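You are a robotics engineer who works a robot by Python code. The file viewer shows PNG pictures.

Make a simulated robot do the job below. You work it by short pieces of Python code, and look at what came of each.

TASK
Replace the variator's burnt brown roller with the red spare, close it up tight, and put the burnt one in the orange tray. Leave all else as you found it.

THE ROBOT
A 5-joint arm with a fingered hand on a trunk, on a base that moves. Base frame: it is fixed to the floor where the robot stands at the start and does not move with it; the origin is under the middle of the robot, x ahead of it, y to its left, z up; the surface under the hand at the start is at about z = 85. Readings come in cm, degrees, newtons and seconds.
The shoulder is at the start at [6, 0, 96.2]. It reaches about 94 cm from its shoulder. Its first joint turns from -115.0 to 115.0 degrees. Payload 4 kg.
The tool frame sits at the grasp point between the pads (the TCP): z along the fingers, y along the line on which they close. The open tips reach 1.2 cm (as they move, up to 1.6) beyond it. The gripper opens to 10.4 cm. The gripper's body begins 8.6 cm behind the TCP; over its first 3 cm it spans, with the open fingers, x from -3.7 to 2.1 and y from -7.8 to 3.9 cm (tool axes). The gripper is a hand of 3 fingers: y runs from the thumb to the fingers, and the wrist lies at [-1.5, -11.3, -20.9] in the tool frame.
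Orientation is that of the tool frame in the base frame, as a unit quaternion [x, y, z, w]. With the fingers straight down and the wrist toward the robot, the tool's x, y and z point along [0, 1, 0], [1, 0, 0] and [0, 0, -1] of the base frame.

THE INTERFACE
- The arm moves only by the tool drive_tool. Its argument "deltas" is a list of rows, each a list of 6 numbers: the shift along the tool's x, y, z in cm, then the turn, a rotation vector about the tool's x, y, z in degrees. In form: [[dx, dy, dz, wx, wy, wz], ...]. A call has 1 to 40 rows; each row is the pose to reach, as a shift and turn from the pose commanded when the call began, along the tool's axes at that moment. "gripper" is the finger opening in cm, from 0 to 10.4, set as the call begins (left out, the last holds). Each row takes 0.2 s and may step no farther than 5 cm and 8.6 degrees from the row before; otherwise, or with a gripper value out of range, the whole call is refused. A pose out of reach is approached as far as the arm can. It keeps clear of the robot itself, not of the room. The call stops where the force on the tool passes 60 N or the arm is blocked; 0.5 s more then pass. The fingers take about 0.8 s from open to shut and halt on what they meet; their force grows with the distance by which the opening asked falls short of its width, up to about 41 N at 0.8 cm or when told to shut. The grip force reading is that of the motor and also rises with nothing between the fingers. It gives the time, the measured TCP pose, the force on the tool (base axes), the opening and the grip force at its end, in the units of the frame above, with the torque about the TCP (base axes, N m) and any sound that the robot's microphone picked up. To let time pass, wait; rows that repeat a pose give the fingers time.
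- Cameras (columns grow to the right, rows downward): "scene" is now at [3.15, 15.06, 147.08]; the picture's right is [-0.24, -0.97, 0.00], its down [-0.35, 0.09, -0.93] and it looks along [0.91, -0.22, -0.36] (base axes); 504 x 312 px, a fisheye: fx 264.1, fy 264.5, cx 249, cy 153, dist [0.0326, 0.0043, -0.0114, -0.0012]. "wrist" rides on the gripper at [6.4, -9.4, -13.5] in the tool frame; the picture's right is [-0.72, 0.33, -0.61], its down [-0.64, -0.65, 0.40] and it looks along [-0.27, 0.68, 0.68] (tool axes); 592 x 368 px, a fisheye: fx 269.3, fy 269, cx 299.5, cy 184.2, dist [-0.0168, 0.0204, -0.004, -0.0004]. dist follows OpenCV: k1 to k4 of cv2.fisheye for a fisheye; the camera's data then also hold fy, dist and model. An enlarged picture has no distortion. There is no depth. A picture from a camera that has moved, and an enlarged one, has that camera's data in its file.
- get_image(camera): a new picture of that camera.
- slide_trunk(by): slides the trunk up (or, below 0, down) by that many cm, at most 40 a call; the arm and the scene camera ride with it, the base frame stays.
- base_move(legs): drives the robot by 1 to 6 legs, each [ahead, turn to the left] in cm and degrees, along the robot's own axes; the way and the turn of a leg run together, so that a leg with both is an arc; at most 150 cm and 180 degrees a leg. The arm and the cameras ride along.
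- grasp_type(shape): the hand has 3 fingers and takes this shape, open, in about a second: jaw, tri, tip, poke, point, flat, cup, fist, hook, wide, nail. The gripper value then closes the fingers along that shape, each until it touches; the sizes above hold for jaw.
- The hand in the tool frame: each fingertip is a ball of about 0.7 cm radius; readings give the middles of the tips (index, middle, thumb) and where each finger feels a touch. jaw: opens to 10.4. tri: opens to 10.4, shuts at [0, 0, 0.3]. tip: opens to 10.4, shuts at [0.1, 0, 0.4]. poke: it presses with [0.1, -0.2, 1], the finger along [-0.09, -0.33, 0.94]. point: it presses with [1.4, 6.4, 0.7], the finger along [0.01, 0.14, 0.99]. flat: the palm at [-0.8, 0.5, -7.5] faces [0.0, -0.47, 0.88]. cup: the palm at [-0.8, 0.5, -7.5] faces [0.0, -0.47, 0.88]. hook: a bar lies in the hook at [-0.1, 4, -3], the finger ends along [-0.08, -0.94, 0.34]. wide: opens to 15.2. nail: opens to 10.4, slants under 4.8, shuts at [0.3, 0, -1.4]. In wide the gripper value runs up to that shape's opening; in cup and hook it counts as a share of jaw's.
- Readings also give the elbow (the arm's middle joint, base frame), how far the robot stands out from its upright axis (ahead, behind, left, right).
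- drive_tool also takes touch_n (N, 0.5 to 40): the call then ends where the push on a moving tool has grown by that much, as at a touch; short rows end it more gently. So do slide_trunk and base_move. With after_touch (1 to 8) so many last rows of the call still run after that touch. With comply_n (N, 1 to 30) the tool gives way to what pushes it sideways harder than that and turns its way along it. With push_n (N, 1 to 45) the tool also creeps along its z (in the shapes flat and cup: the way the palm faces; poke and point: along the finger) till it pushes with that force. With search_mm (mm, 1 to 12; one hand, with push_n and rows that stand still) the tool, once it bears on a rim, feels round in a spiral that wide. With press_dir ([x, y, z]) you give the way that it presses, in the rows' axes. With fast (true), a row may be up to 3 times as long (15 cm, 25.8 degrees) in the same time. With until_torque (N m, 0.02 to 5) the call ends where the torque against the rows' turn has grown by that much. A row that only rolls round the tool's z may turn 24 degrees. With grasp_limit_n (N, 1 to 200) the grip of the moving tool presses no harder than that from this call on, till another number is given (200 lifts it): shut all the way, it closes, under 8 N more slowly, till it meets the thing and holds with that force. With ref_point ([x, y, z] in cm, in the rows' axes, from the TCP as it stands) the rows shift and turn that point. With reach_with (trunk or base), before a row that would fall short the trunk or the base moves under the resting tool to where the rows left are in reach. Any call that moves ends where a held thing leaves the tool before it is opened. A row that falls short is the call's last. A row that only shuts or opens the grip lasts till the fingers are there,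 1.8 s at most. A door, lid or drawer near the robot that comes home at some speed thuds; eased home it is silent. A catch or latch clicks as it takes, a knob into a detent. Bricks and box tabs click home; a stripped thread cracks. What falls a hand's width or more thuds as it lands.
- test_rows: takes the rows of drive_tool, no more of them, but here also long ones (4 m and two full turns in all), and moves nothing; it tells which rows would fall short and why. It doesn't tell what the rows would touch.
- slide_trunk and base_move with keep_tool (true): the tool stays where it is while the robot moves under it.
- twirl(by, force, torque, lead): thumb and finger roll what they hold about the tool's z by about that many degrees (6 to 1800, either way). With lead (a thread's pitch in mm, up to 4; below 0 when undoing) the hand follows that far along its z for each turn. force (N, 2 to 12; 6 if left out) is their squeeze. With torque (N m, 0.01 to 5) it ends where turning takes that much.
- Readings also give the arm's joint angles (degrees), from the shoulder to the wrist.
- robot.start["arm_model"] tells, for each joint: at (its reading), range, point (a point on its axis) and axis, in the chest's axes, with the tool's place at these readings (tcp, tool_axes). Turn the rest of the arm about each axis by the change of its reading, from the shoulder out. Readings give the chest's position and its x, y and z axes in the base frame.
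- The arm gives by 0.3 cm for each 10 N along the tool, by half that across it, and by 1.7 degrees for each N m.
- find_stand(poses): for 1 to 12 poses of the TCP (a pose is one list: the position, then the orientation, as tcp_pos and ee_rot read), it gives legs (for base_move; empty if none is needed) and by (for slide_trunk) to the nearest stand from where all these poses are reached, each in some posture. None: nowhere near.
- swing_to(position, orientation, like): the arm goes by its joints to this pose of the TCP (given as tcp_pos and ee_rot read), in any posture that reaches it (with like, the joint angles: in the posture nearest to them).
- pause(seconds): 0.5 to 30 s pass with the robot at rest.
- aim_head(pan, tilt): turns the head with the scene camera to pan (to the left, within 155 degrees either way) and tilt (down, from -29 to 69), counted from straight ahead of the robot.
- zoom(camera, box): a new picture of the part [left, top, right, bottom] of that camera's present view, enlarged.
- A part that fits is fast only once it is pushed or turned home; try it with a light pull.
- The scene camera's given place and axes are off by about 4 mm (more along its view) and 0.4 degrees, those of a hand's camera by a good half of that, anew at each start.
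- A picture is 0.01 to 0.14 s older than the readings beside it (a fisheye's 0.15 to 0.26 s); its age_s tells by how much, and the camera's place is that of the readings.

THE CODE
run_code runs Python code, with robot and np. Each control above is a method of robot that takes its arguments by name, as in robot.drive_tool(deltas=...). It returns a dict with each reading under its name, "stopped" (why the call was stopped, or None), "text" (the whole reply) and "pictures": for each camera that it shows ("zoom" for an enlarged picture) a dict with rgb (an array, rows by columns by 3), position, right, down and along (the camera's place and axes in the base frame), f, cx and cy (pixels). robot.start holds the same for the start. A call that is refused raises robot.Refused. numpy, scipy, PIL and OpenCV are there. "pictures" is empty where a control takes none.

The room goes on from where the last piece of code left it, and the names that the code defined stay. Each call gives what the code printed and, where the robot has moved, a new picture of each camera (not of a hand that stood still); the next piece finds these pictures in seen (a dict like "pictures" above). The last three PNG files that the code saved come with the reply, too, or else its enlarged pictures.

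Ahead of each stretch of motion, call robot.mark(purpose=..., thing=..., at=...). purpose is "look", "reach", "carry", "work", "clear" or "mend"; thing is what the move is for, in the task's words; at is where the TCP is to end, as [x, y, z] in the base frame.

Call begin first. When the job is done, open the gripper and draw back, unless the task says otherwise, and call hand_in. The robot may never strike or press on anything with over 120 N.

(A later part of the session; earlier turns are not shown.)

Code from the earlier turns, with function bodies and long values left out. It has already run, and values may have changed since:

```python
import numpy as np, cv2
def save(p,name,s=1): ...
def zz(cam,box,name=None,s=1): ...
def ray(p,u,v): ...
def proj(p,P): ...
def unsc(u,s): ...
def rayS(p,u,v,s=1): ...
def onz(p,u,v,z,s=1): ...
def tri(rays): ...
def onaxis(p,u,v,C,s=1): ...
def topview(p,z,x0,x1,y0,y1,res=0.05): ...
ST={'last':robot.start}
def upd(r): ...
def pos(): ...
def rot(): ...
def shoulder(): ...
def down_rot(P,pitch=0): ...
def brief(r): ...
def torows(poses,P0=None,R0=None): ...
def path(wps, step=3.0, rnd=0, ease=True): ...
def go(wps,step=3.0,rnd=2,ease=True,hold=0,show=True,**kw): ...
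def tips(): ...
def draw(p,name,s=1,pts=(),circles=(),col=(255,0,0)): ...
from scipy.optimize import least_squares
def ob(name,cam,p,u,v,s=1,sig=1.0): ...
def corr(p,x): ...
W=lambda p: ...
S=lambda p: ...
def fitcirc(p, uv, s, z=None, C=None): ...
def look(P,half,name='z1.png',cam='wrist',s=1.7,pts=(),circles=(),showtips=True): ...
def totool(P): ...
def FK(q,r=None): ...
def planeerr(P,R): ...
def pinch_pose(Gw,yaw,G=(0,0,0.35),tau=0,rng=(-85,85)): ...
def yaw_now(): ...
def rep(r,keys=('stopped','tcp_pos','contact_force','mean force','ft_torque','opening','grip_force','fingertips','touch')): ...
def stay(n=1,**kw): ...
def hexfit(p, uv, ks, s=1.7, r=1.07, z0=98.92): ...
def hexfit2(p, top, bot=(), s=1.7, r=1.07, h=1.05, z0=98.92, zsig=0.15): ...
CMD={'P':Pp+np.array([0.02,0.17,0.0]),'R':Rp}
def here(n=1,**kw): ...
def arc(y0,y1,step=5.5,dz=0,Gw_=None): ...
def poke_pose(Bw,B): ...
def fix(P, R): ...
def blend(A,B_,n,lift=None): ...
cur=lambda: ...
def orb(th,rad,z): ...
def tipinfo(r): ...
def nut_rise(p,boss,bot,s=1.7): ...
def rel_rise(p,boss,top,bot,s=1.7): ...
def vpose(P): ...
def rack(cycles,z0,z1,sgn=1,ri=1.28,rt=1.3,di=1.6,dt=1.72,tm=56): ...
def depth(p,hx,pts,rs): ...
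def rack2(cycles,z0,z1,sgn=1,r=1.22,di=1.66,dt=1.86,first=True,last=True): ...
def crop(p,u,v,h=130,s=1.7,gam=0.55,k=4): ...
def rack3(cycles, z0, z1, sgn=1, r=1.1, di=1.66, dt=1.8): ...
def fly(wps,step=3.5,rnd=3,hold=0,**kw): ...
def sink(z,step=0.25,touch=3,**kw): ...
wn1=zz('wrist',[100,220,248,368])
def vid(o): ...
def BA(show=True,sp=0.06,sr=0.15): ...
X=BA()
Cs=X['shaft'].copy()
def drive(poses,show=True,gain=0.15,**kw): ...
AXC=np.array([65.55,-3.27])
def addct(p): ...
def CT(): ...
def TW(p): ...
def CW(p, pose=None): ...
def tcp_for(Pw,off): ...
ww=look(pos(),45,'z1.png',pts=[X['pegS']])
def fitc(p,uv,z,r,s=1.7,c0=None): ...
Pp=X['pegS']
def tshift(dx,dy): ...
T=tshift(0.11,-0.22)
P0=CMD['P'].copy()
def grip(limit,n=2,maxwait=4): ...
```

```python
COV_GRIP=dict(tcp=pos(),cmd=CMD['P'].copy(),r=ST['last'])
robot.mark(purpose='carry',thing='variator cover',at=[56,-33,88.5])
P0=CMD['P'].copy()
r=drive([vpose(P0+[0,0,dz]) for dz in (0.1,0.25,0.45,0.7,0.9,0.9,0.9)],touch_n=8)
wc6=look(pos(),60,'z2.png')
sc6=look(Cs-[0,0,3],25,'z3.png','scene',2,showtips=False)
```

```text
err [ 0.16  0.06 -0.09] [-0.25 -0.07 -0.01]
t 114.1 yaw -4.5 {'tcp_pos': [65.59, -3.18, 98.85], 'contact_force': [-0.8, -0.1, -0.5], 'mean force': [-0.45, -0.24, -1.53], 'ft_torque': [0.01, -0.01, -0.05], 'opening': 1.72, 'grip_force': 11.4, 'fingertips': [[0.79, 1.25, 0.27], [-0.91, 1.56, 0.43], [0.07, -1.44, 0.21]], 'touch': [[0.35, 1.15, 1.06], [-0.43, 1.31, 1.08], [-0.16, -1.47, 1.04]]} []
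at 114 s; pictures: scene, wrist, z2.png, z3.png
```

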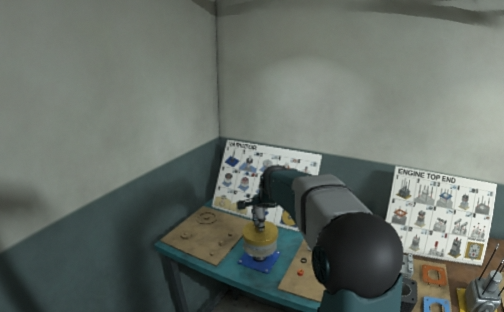

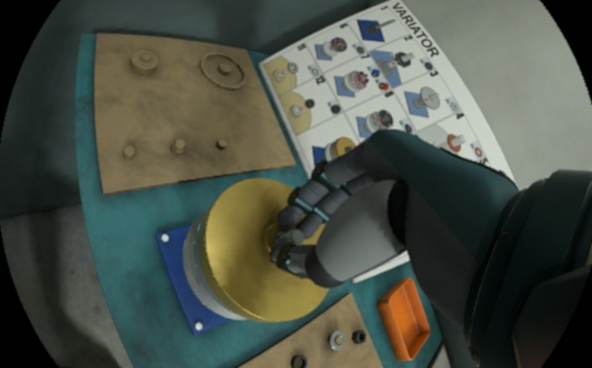

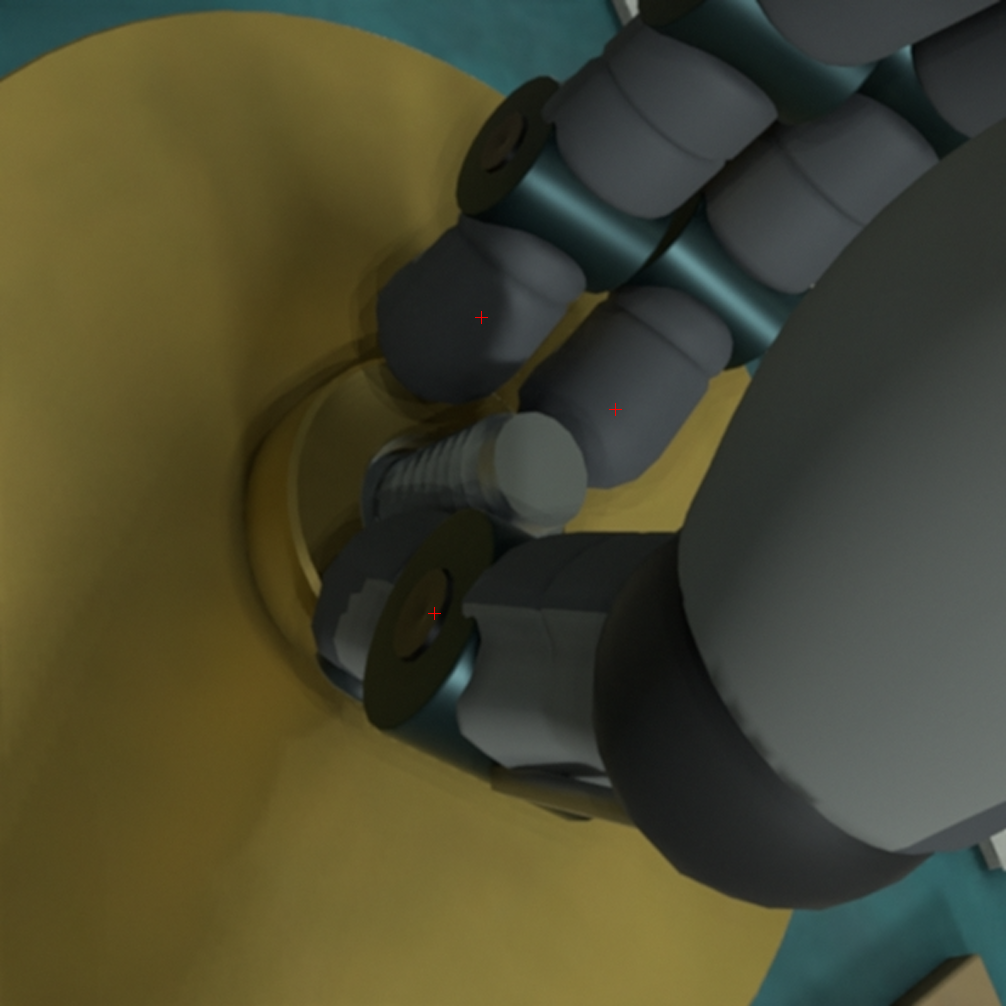

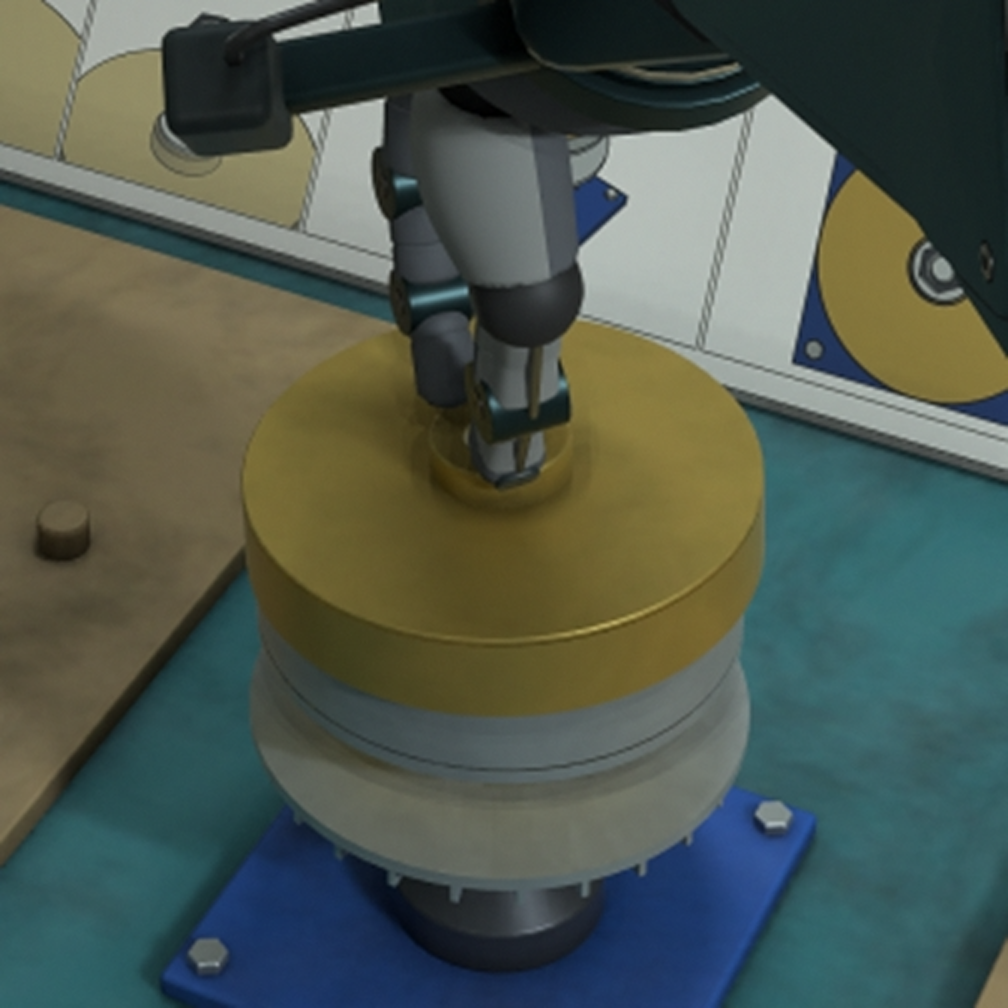

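```python
robot.mark(purpose='mend',thing='variator cover',at=[65.5,-3.25,96.0])
P0=CMD['P'].copy()
r=drive([vpose(P0+[0,0,-0.15])]*1)
r=upd(robot.grasp_type(shape='wide')); rep(r)
r=drive([vpose([65.52,-3.25,z]) for z in (98.5,98.0,97.8,97.8,97.8)],gripper=12.8)
wc7=zz('wrist',[170,120,400,368]); draw(W(wc7),'z1.png',1.7,pts=tips())
sc7=look(Cs,30,'z2.png','scene',2)
print(tips())
```

```text
err [ 0.04 -0.04 -0.05] [-0.25 -0.07 -0.  ]
t 114.6 yaw -4.5 {'tcp_pos': [65.5, -3.27, 98.72], 'contact_force': [2.2, -0.3, -0.2], 'ft_torque': [0.0, -0.03, 0.01], 'opening': 1.77, 'grip_force': 11.2, 'fingertips': [[0.79, 1.25, 0.27], [-0.91, 1.56, 0.43], [0.07, -1.44, 0.21]], 'touch': [[0.35, 1.25, 1.11], [-0.45, 1.23, 1.12], [-0.35, -1.48, 0.94]]} []
t 115.5 yaw -4.5 {'tcp_pos': [65.45, -3.25, 98.73], 'contact_force': [-0.6, 0.4, 0.7], 'ft_torque': [0.01, -0.01, 0.0], 'opening': 14.75, 'grip_force': 0.0, 'fingertips': [[0.7, 7.96, -1.15], [-1.05, 7.75, -1.02], [0.01, -8.11, -1.23]]} []
   err [0.04 0.02 0.08] [-0.25 -0.07 -0.01]
t 117.0 yaw -4.5 {'tcp_pos': [65.56, -3.23, 97.88], 'contact_force': [0.7, 0.9, 0.8], 'mean force': [-0.12, 0.09, -0.08], 'ft_torque': [0.03, -0.03, -0.02], 'opening': 13.07, 'grip_force': 3.6, 'fingertips': [[0.58, 6.87, -0.46], [-1.09, 7.02, -0.41], [0.0, -7.33, -0.62]]} []
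[[72.45 -3.19 98.37]
 [72.47 -4.86 98.32]
 [58.25 -2.66 98.47]]
at 117 s; pictures: scene, wrist, z1.png, z2.png
```

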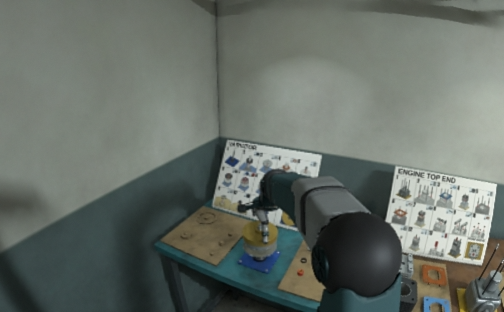

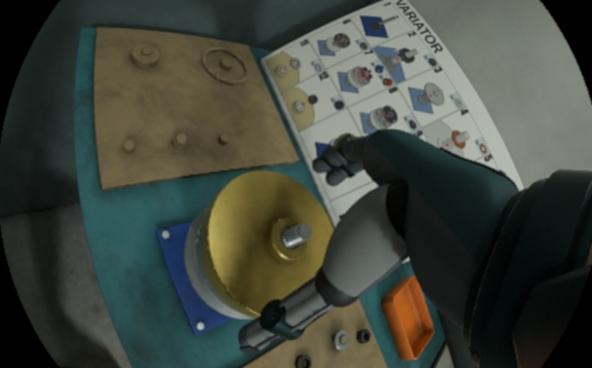

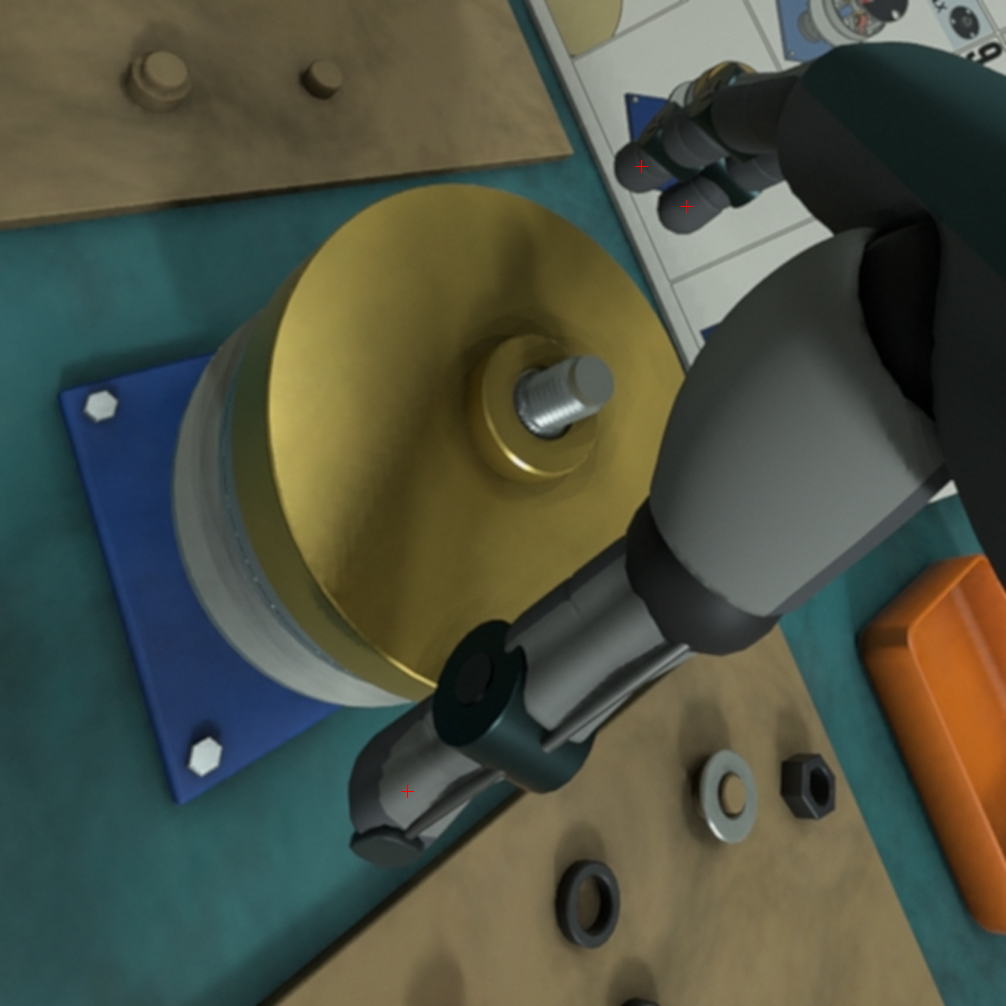

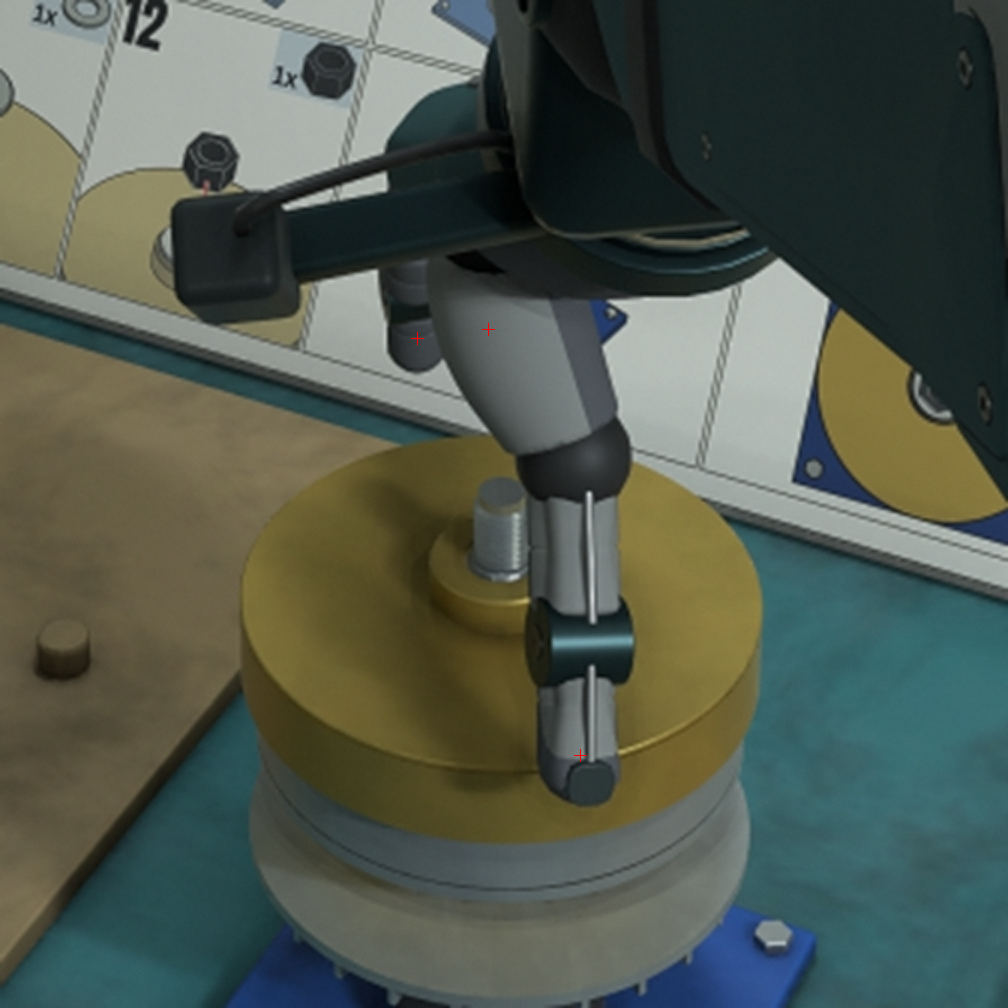

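```python
P,e=tri([rayS(W(wc7),474,678,1.7),rayS(S(sc7),541,645,2)]); print(totool(P),e)
P,e=tri([rayS(W(wc7),386,847,1.7),rayS(S(sc7),590,783,2)]); print('nail',totool(P),e)
P,e=tri([rayS(W(wc7),705,580,1.7),rayS(S(sc7),576,455,2)]); print('mcp',totool(P),e)
print('top',fitcirc(S(sc7),[(242,590),(300,700),(400,755),(500,770),(620,750),(720,685),(761,600),(700,480),(400,446),(300,490)],2,C=np.r_[AXC,96.8]))
print('bot',fitcirc(S(sc7),[(262,738),(330,800),(420,835),(500,844),(640,815),(720,765)],2,C=np.r_[AXC,95]))
print('grey',fitcirc(S(sc7),[(285,805),(370,865),(500,890),(620,868),(700,822)],2,C=np.r_[AXC,94]))
print('boss top',fitcirc(S(sc7),[(430,562),(445,590),(475,601),(510,603),(460,525)],2,C=np.r_[AXC,97.6]),'boss bot',fitcirc(S(sc7),[(432,595),(450,617),(480,629),(515,630)],2,C=np.r_[AXC,96.8]))
```

```text
[ 0.53 -6.07 -2.23] [0.01, 0.01]
nail [-0.06 -8.01 -0.53] [0.02, 0.02]
mcp [-0.45 -4.46 -5.3 ] [0.03, 0.03]
top (array([96.73,  5.5 ]), np.float64(0.289))
bot (array([94.82,  5.49]), np.float64(0.161))
grey (array([93.5 ,  5.28]), np.float64(0.122))
boss top (array([97.44,  1.51]), np.float64(0.101)) boss bot (array([96.87,  1.59]), np.float64(0.038))
at 117 s; pictures: none, as the robot has not moved
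```

```python
robot.mark(purpose='reach',thing='variator cover',at=[65.53,-3.17,96.1])
r=drive([vpose([65.53,-3.17,z]) for z in (97.5,97.0,96.5,96.2,96.1)],touch_n=4)
def grip(limit,n=5):
    r=here(n,gripper=0,grasp_limit_n=limit)
    if r['grip_force']<0.55*limit: r=here(3)
    return r
r=grip(16,5)
COV_GRIP=dict(tcp=pos(),cmd=CMD['P'].copy(),r=ST['last'])
wc8=look(pos(),60,'z1.png')
robot.mark(purpose='carry',thing='variator cover',at=[56,-33,88.5])
P0=CMD['P'].copy()
r=drive([vpose(P0+[0,0,dz]) for dz in (0.1,0.25,0.45,0.7,0.9,0.9,0.9)],touch_n=8)
wc9=look(pos(),60,'z2.png')
sc9=look(Cs-[0,0,3],25,'z3.png','scene',2,showtips=False)
```

```text
err [ 0.04 -0.13 -0.13] [-0.01 -0.16  0.06]
t 118.4 yaw -4.5 {'tcp_pos': [65.57, -3.3, 95.97], 'contact_force': [-0.6, -0.1, -0.6], 'ft_torque': [0.0, 0.0, 0.02], 'opening': 12.79, 'grip_force': 0.2, 'fingertips': [[0.6, 6.97, -0.4], [-1.07, 7.1, -0.26], [0.05, -7.09, -0.61]]} []
   err [ 0.1  -0.04 -0.06] [-0.01 -0.14  0.05]
t 121.0 yaw -4.5 {'tcp_pos': [65.64, -3.23, 96.02], 'contact_force': [2.0, -0.3, 2.2], 'mean force': [0.9, -0.07, 0.85], 'ft_torque': [-0.01, 0.0, 0.0], 'opening': 10.82, 'grip_force': 15.9, 'fingertips': [[0.62, 5.92, 0.29], [-1.12, 5.6, 0.38], [0.01, -6.23, 0.03]], 'touch': [[0.57, 5.18, -0.58], [-1.09, 5.26, 0.44], [-0.05, -5.73, -0.46]]} []
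   err [ 0.   -0.1  -0.24] [ 0.24 -0.09 -0.03]
t 122.6 yaw -4.4 {'tcp_pos': [65.54, -3.29, 96.74], 'contact_force': [4.5, 0.2, -1.7], 'mean force': [3.55, 0.14, -2.32], 'ft_torque': [-0.01, 0.04, 0.04], 'opening': 10.86, 'grip_force': 15.7, 'fingertips': [[0.7, 5.88, 0.35], [-1.1, 5.68, 0.36], [0.01, -6.06, 0.02]], 'touch': [[0.66, 5.15, -0.5], [-0.93, 5.19, 0.34], [-0.11, -5.57, -0.45]]} []
at 123 s; pictures: scene, wrist, z1.png, z2.png, z3.png
```

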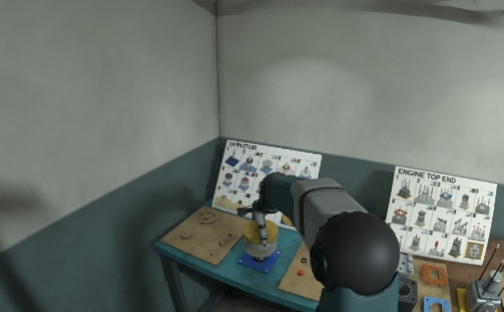

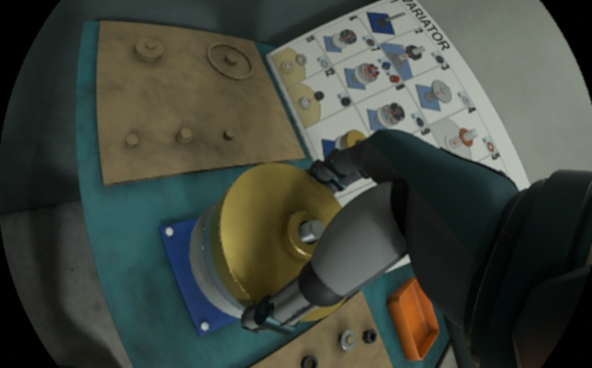

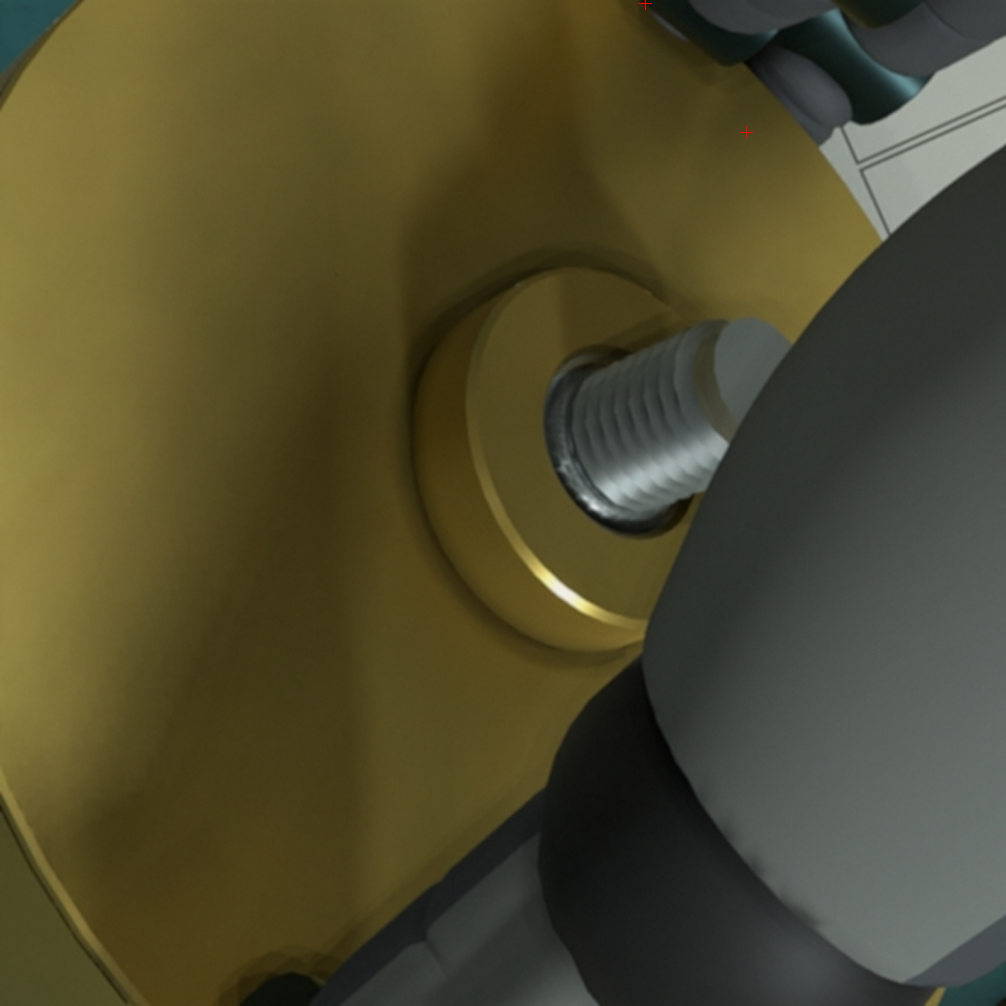

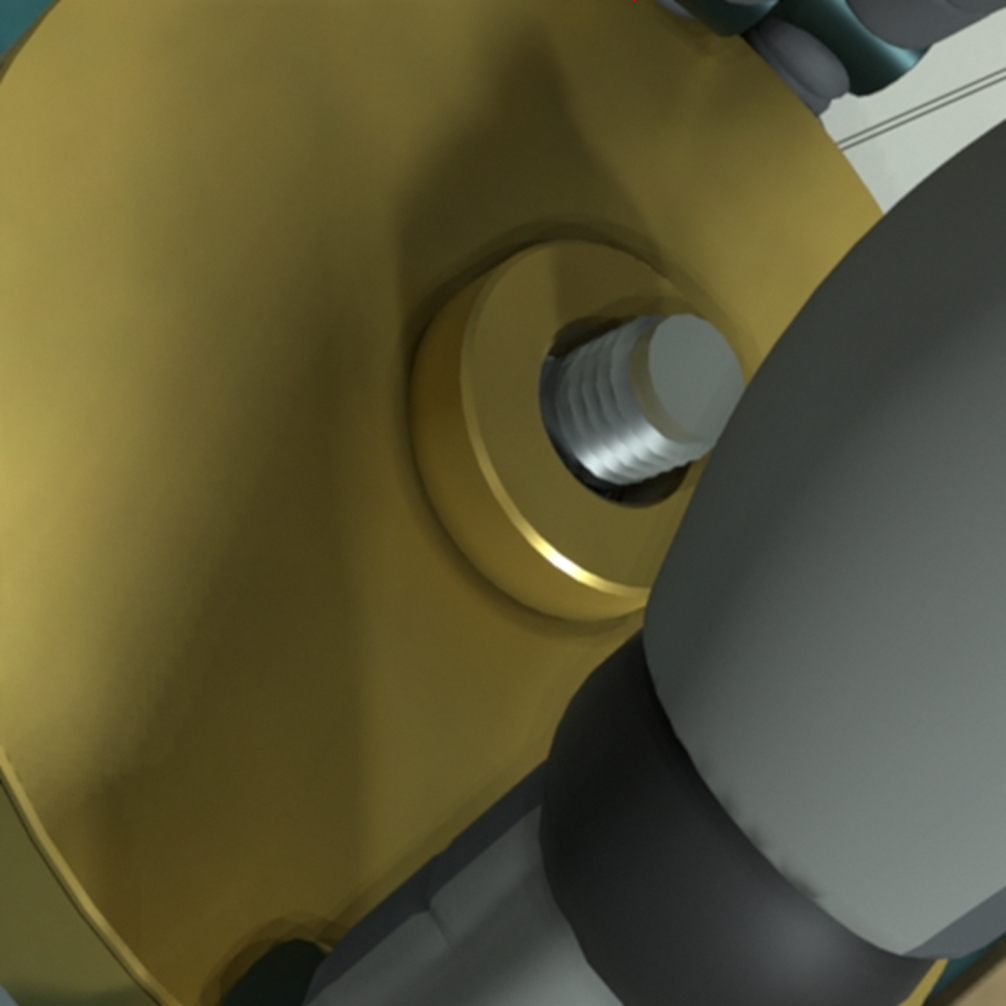

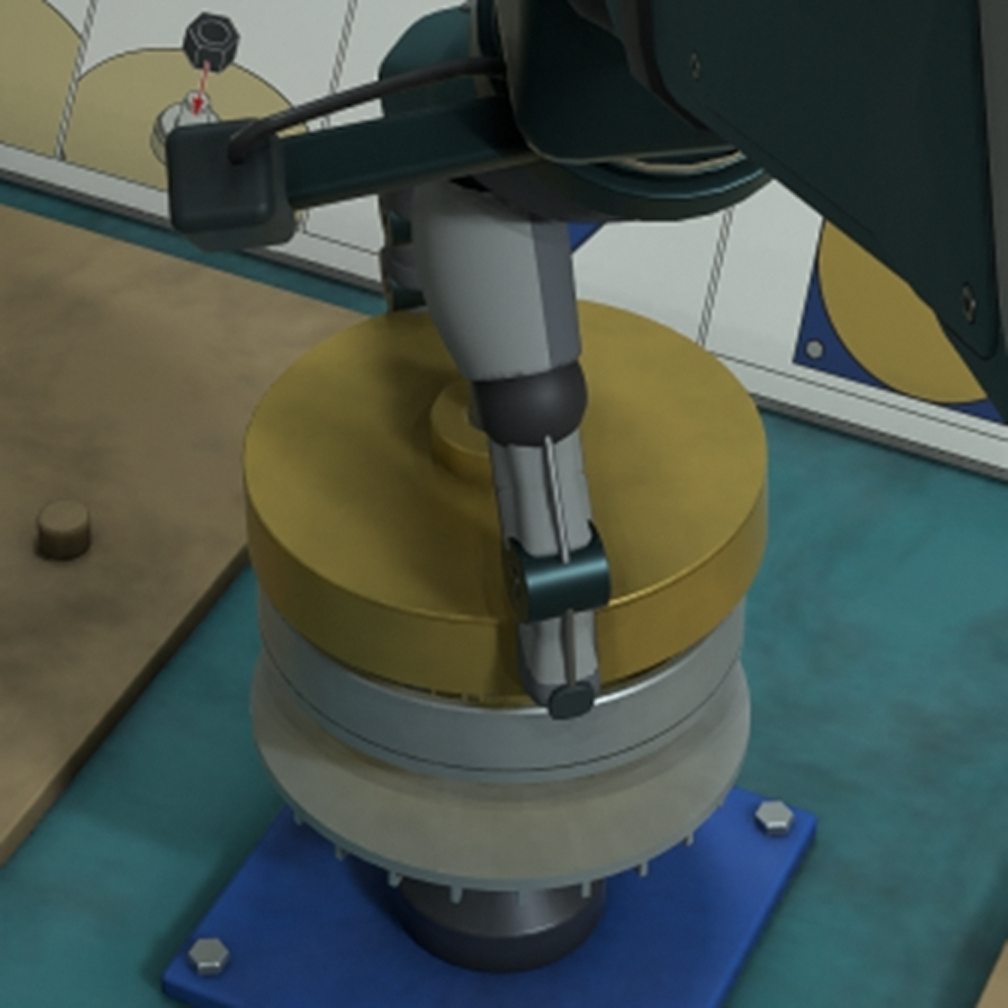

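```python
P0=CMD['P'].copy()
r=drive([vpose(P0+[dx,0,dz]) for dx,dz in ((0.12,0.3),(0.15,0.8),(0.15,1.4),(0.15,2.1),(0.15,2.9),(0.15,3.8),(0.15,4.8),(0.15,5.6))],touch_n=8)
if not r['stopped']:
    wc10=look(pos(),60,'z1.png')
    sc10=look(Cs-[0,0,3],25,'z3.png','scene',2,showtips=False)
```

```text
err [0.   0.12 0.15] [ 0.08 -0.08 -0.22]
t 125.4 yaw -4.4 {'tcp_pos': [65.69, -3.07, 102.73], 'contact_force': [-0.2, -0.1, -1.8], 'ft_torque': [-0.02, -0.02, -0.01], 'opening': 10.85, 'grip_force': 15.8, 'fingertips': [[0.56, 5.76, 0.29], [-1.11, 5.59, 0.48], [0.02, -6.25, -0.12]], 'touch': [[0.57, 5.11, -0.52], [-1.05, 5.05, 0.36], [0.0, -5.7, -0.49]]} []
at 125 s; pictures: scene, wrist, z1.png, z3.png
```

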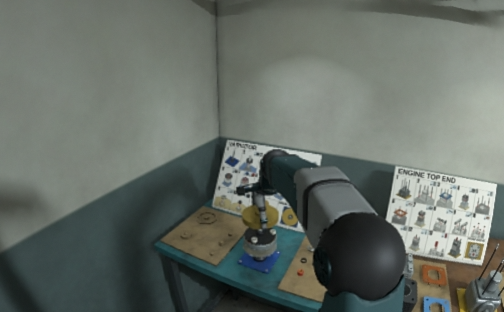

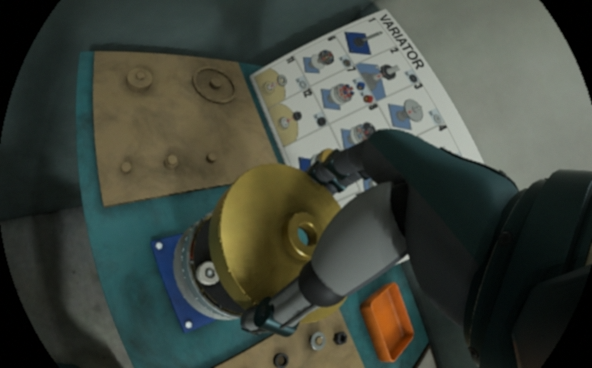

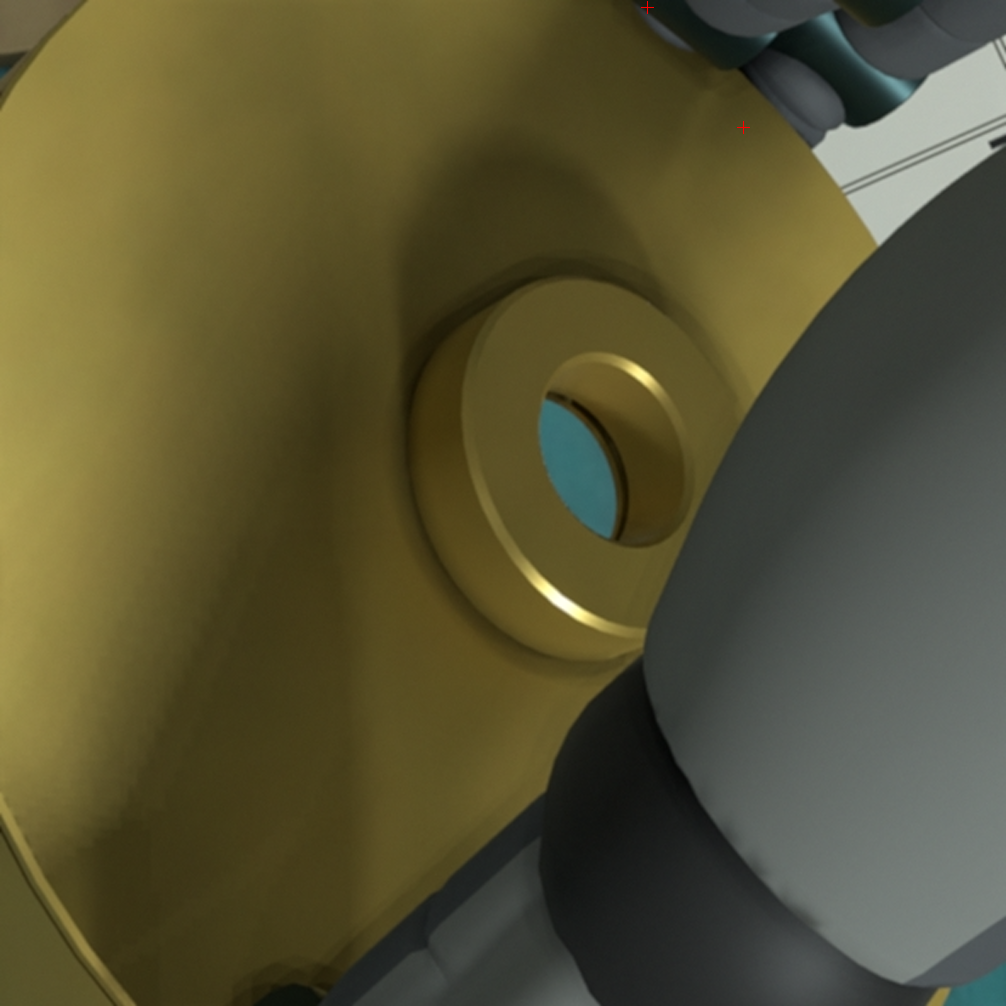

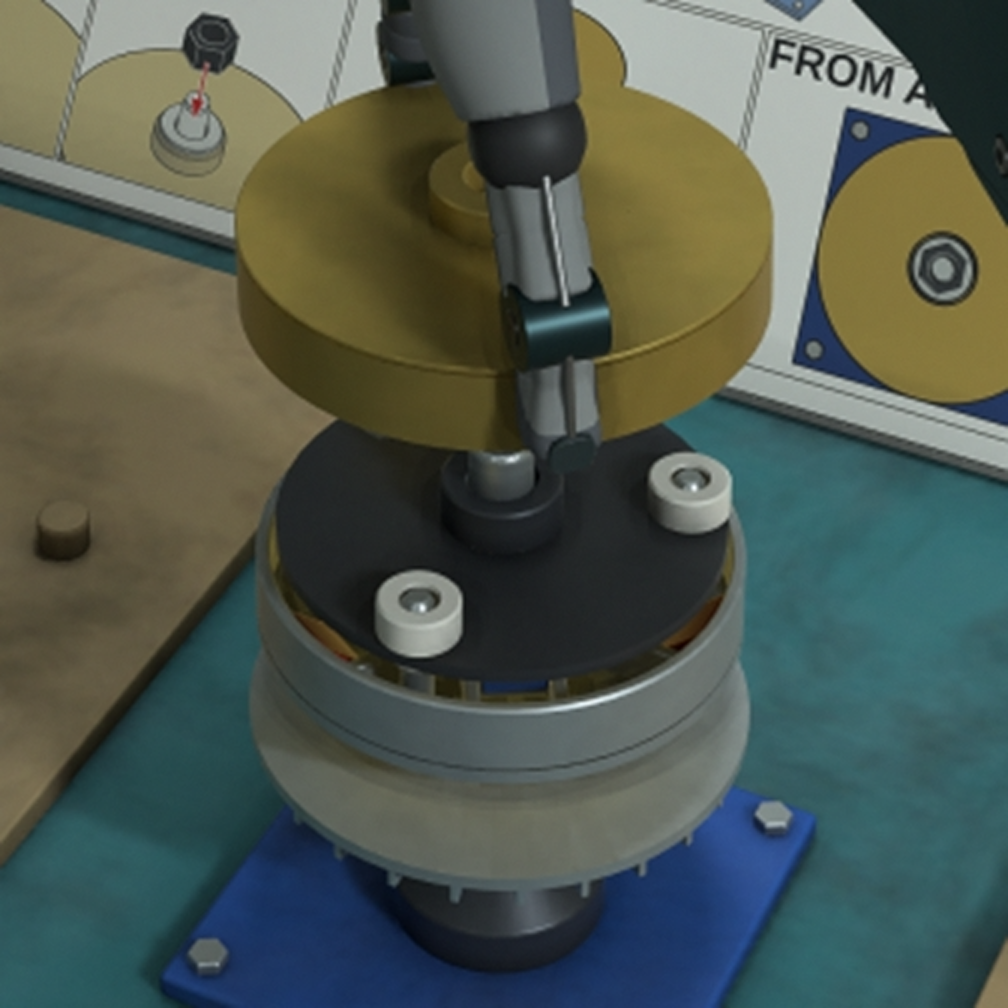

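```python
wb10=zz('wrist',[160,220,260,320]); draw(W(wb10),'z3.png',1.7)
COVP=np.array([55.0,-32.5])
r=fly([[63,-14,102.3],[*COVP,96],[*COVP,87.9]],step=3.0,rnd=6)
r=sink(86.5,0.18,3)
COV_DOWN=dict(cmd=CMD['P'].copy(),tcp=pos())
wcd=zz('wrist',[170,120,400,368]); draw(W(wcd),'z1.png',1.7,pts=tips())
sv=look(Cs-[0,0,3],22,'z2.png','scene',2,showtips=False)
```

```text
err [-0.1  -0.2  -0.03] [ 0.   -0.26 -0.25]
t 129.9 yaw -34.8 {'tcp_pos': [54.9, -32.7, 87.87], 'contact_force': [0.8, 0.1, -0.8], 'ft_torque': [-0.03, 0.02, 0.03], 'opening': 10.85, 'grip_force': 15.9, 'fingertips': [[0.56, 5.76, 0.29], [-1.06, 5.53, 0.38], [0.02, -6.25, -0.12]], 'touch': [[0.64, 5.1, -0.42], [-0.91, 5.11, 0.41], [-0.03, -5.77, -0.5]]} []
   cmd [ 54.98 -32.53  87.09]
t 131.9 yaw -34.8 {'stopped': "stopped in row 8: the force on the tool changed by as much as was asked; the commanded pose now lies on the row's line, as far along as the tool got", 'tcp_pos': [55.06, -32.52, 87.09], 'contact_force': [-0.2, -0.3, 1.3], 'ft_torque': [-0.05, -0.12, 0.02], 'opening': 10.79, 'grip_force': 16.3, 'fingertips': [[0.56, 5.76, 0.29], [-1.06, 5.51, 0.5], [-0.01, -6.31, -0.12]], 'touch': [[0.56, 5.18, -0.51], [-0.94, 5.08, 0.51], [-0.11, -5.77, -0.52]]} []
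at 132 s; pictures: scene, wrist, z3.png, z1.png, z2.png
```

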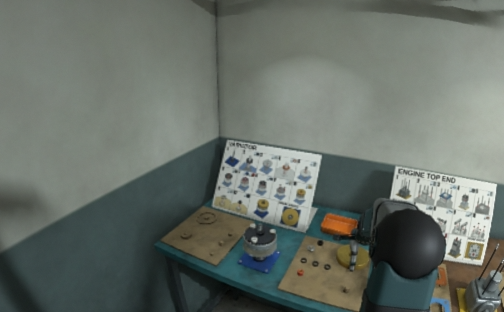

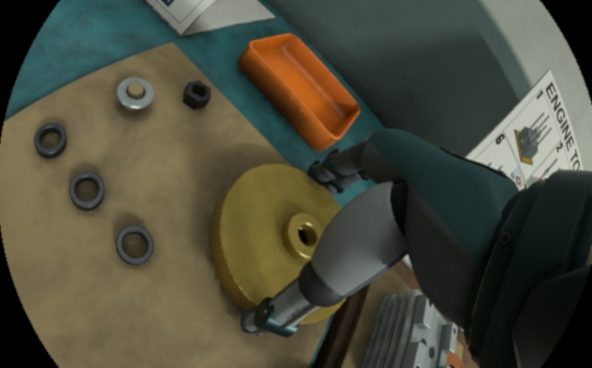

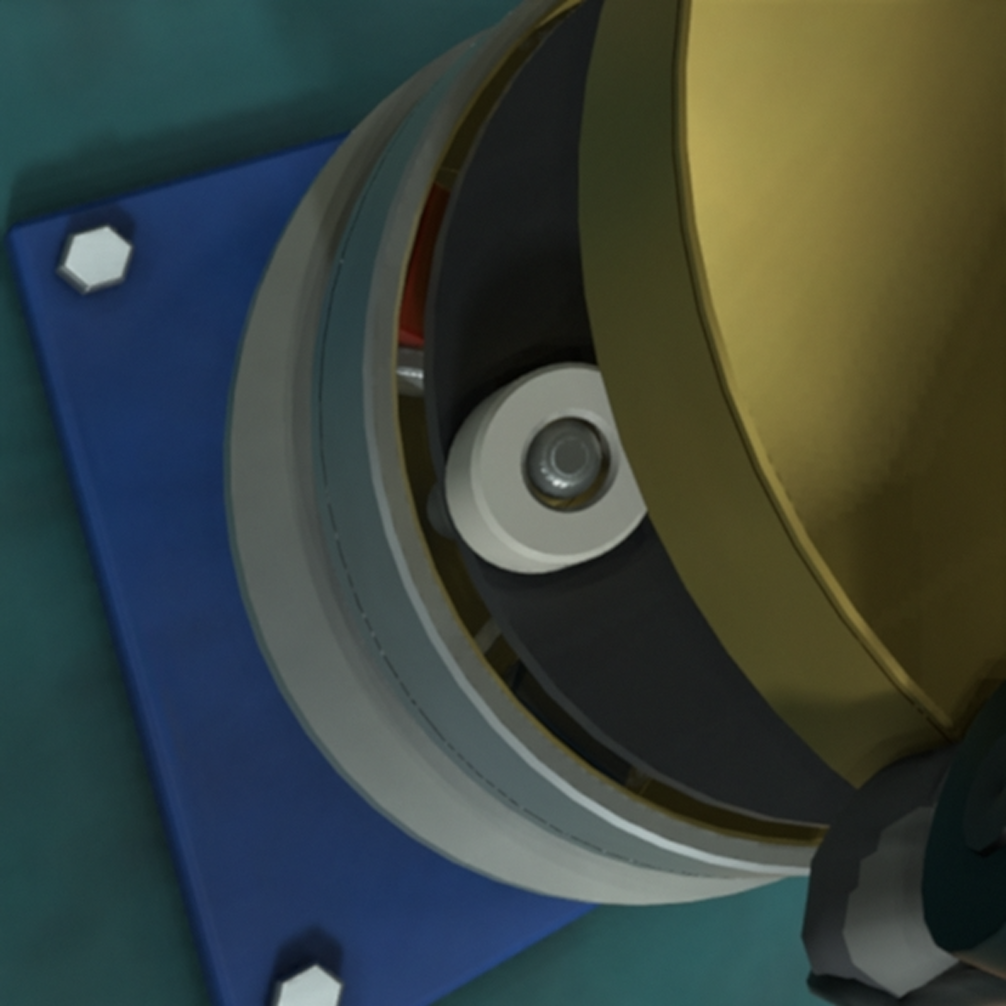

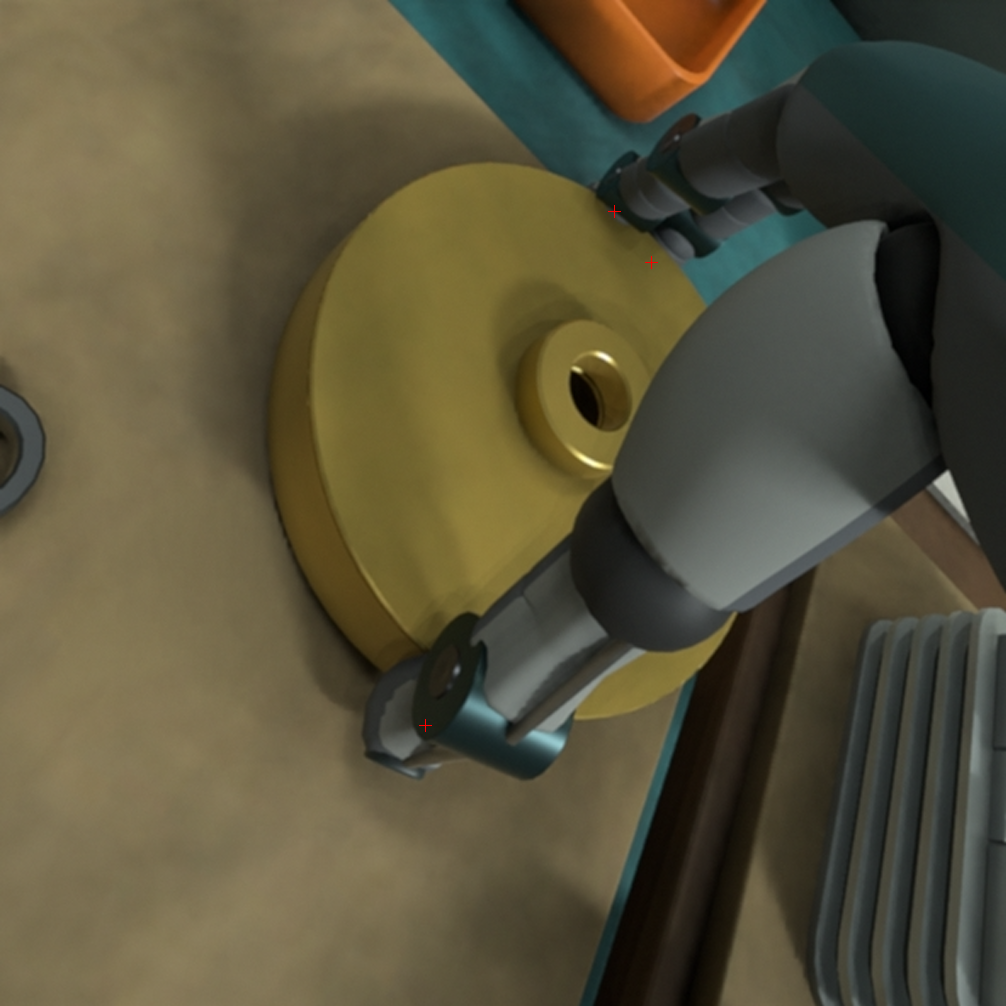

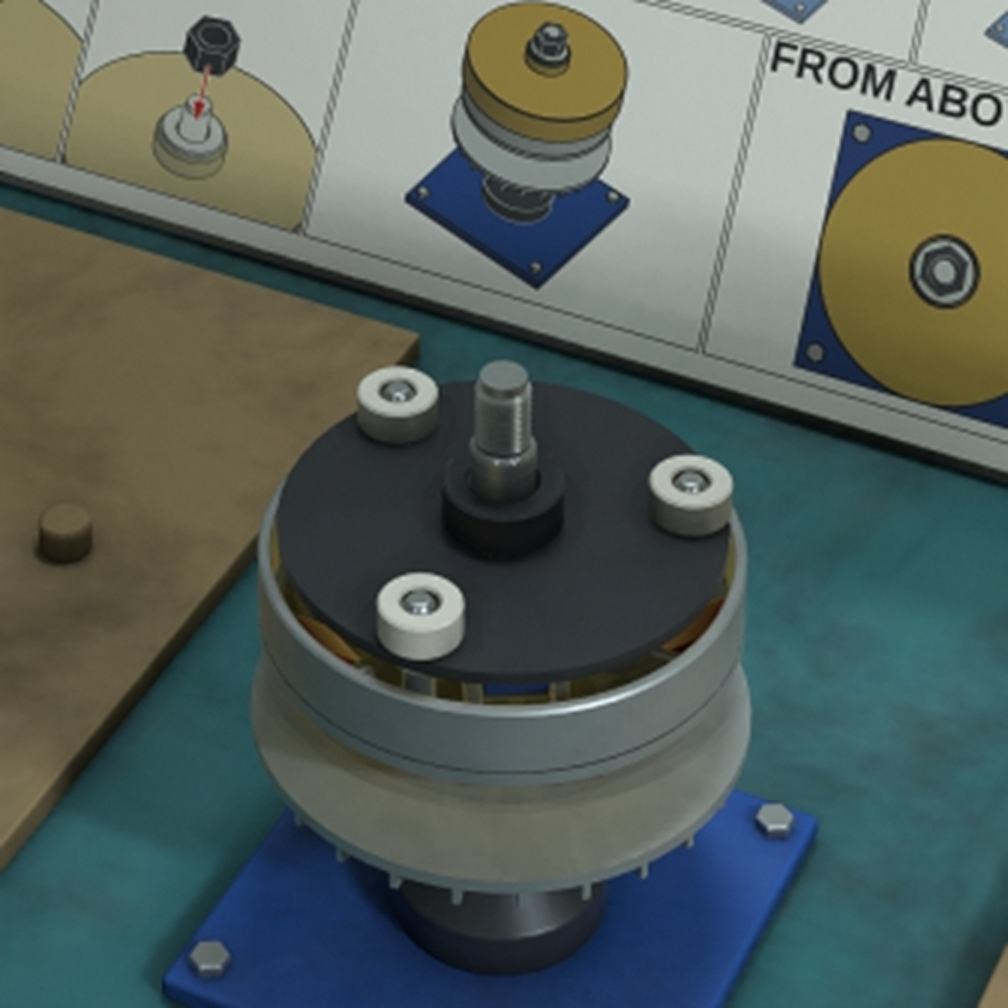

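```python
wr1=zz('wrist',[25,115,165,275]); draw(W(wr1),'z1.png',1.7,pts=list(X.values()))
wr2=zz('wrist',[105,30,225,130]); draw(W(wr2),'z2.png',1.7,pts=list(X.values()))
p=S(sv)
P,e=tri([rayS(W(wb10),571,455,1.7),rayS(p,421,598,2)]); print('pin near',P,e)
for z in (96.2,96.4,96.6):
    Q=np.array([onz(p,u,v,z,2) for u,v in [(421,602),(690,481),(397,391)]]); print(z,Q.tolist(),Q.mean(0),np.linalg.norm(Q-Q.mean(0),axis=1))
print('plate top',fitcirc(p,[(277,520),(300,590),(350,635),(500,672),(600,660),(680,615),(726,545),(680,440),(600,394),(540,382),(330,430),(290,475)],2,C=np.r_[Cs[:2],95.5]))
print('hub top',fitcirc(p,[(443,480),(460,508),(503,519),(545,507),(564,482),(550,455),(455,458)],2,C=np.r_[Cs[:2],96.5]))
print('hub bot',fitcirc(p,[(445,528),(465,548),(503,557),(540,548),(560,530)],2,C=np.r_[Cs[:2],95.5]))
print('wall top outer',fitcirc(p,[(257,545),(285,625),(370,690),(500,714),(620,695),(710,640),(747,555),(735,505),(275,490)],2,C=np.r_[Cs[:2],95]))
```

```text
pin near [62.67 -0.68 96.27] [0.01, 0.01]
96.2 [[62.642903502176516, -0.678299852532886, 96.2], [64.98982656976754, -7.182743412106214, 96.2], [69.44252109294825, -1.9234213136569078, 96.2]] [65.69 -3.26 96.2 ] [4.   3.98 3.98]
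96.4 [[62.40830734117119, -0.615255082011009, 96.4], [64.74602674293777, -7.0941908924284665, 96.4], [69.18125963178733, -1.8554936894968872, 96.4]] [65.45 -3.19 96.4 ] [3.98 3.97 3.97]
96.6 [[62.17371118016588, -0.5522103114891355, 96.6], [64.50222691610803, -7.005638372750722, 96.6], [68.9199981706264, -1.7875660653368772, 96.6]] [65.2  -3.12 96.6 ] [3.96 3.95 3.95]
plate top (array([95.59,  4.75]), np.float64(0.101))
hub top (array([96.56,  1.27]), np.float64(0.067))
hub bot (array([95.6 ,  1.27]), np.float64(0.021))
wall top outer (array([94.92,  5.18]), np.float64(0.097))
at 132 s; pictures: z1.png, z2.png
```

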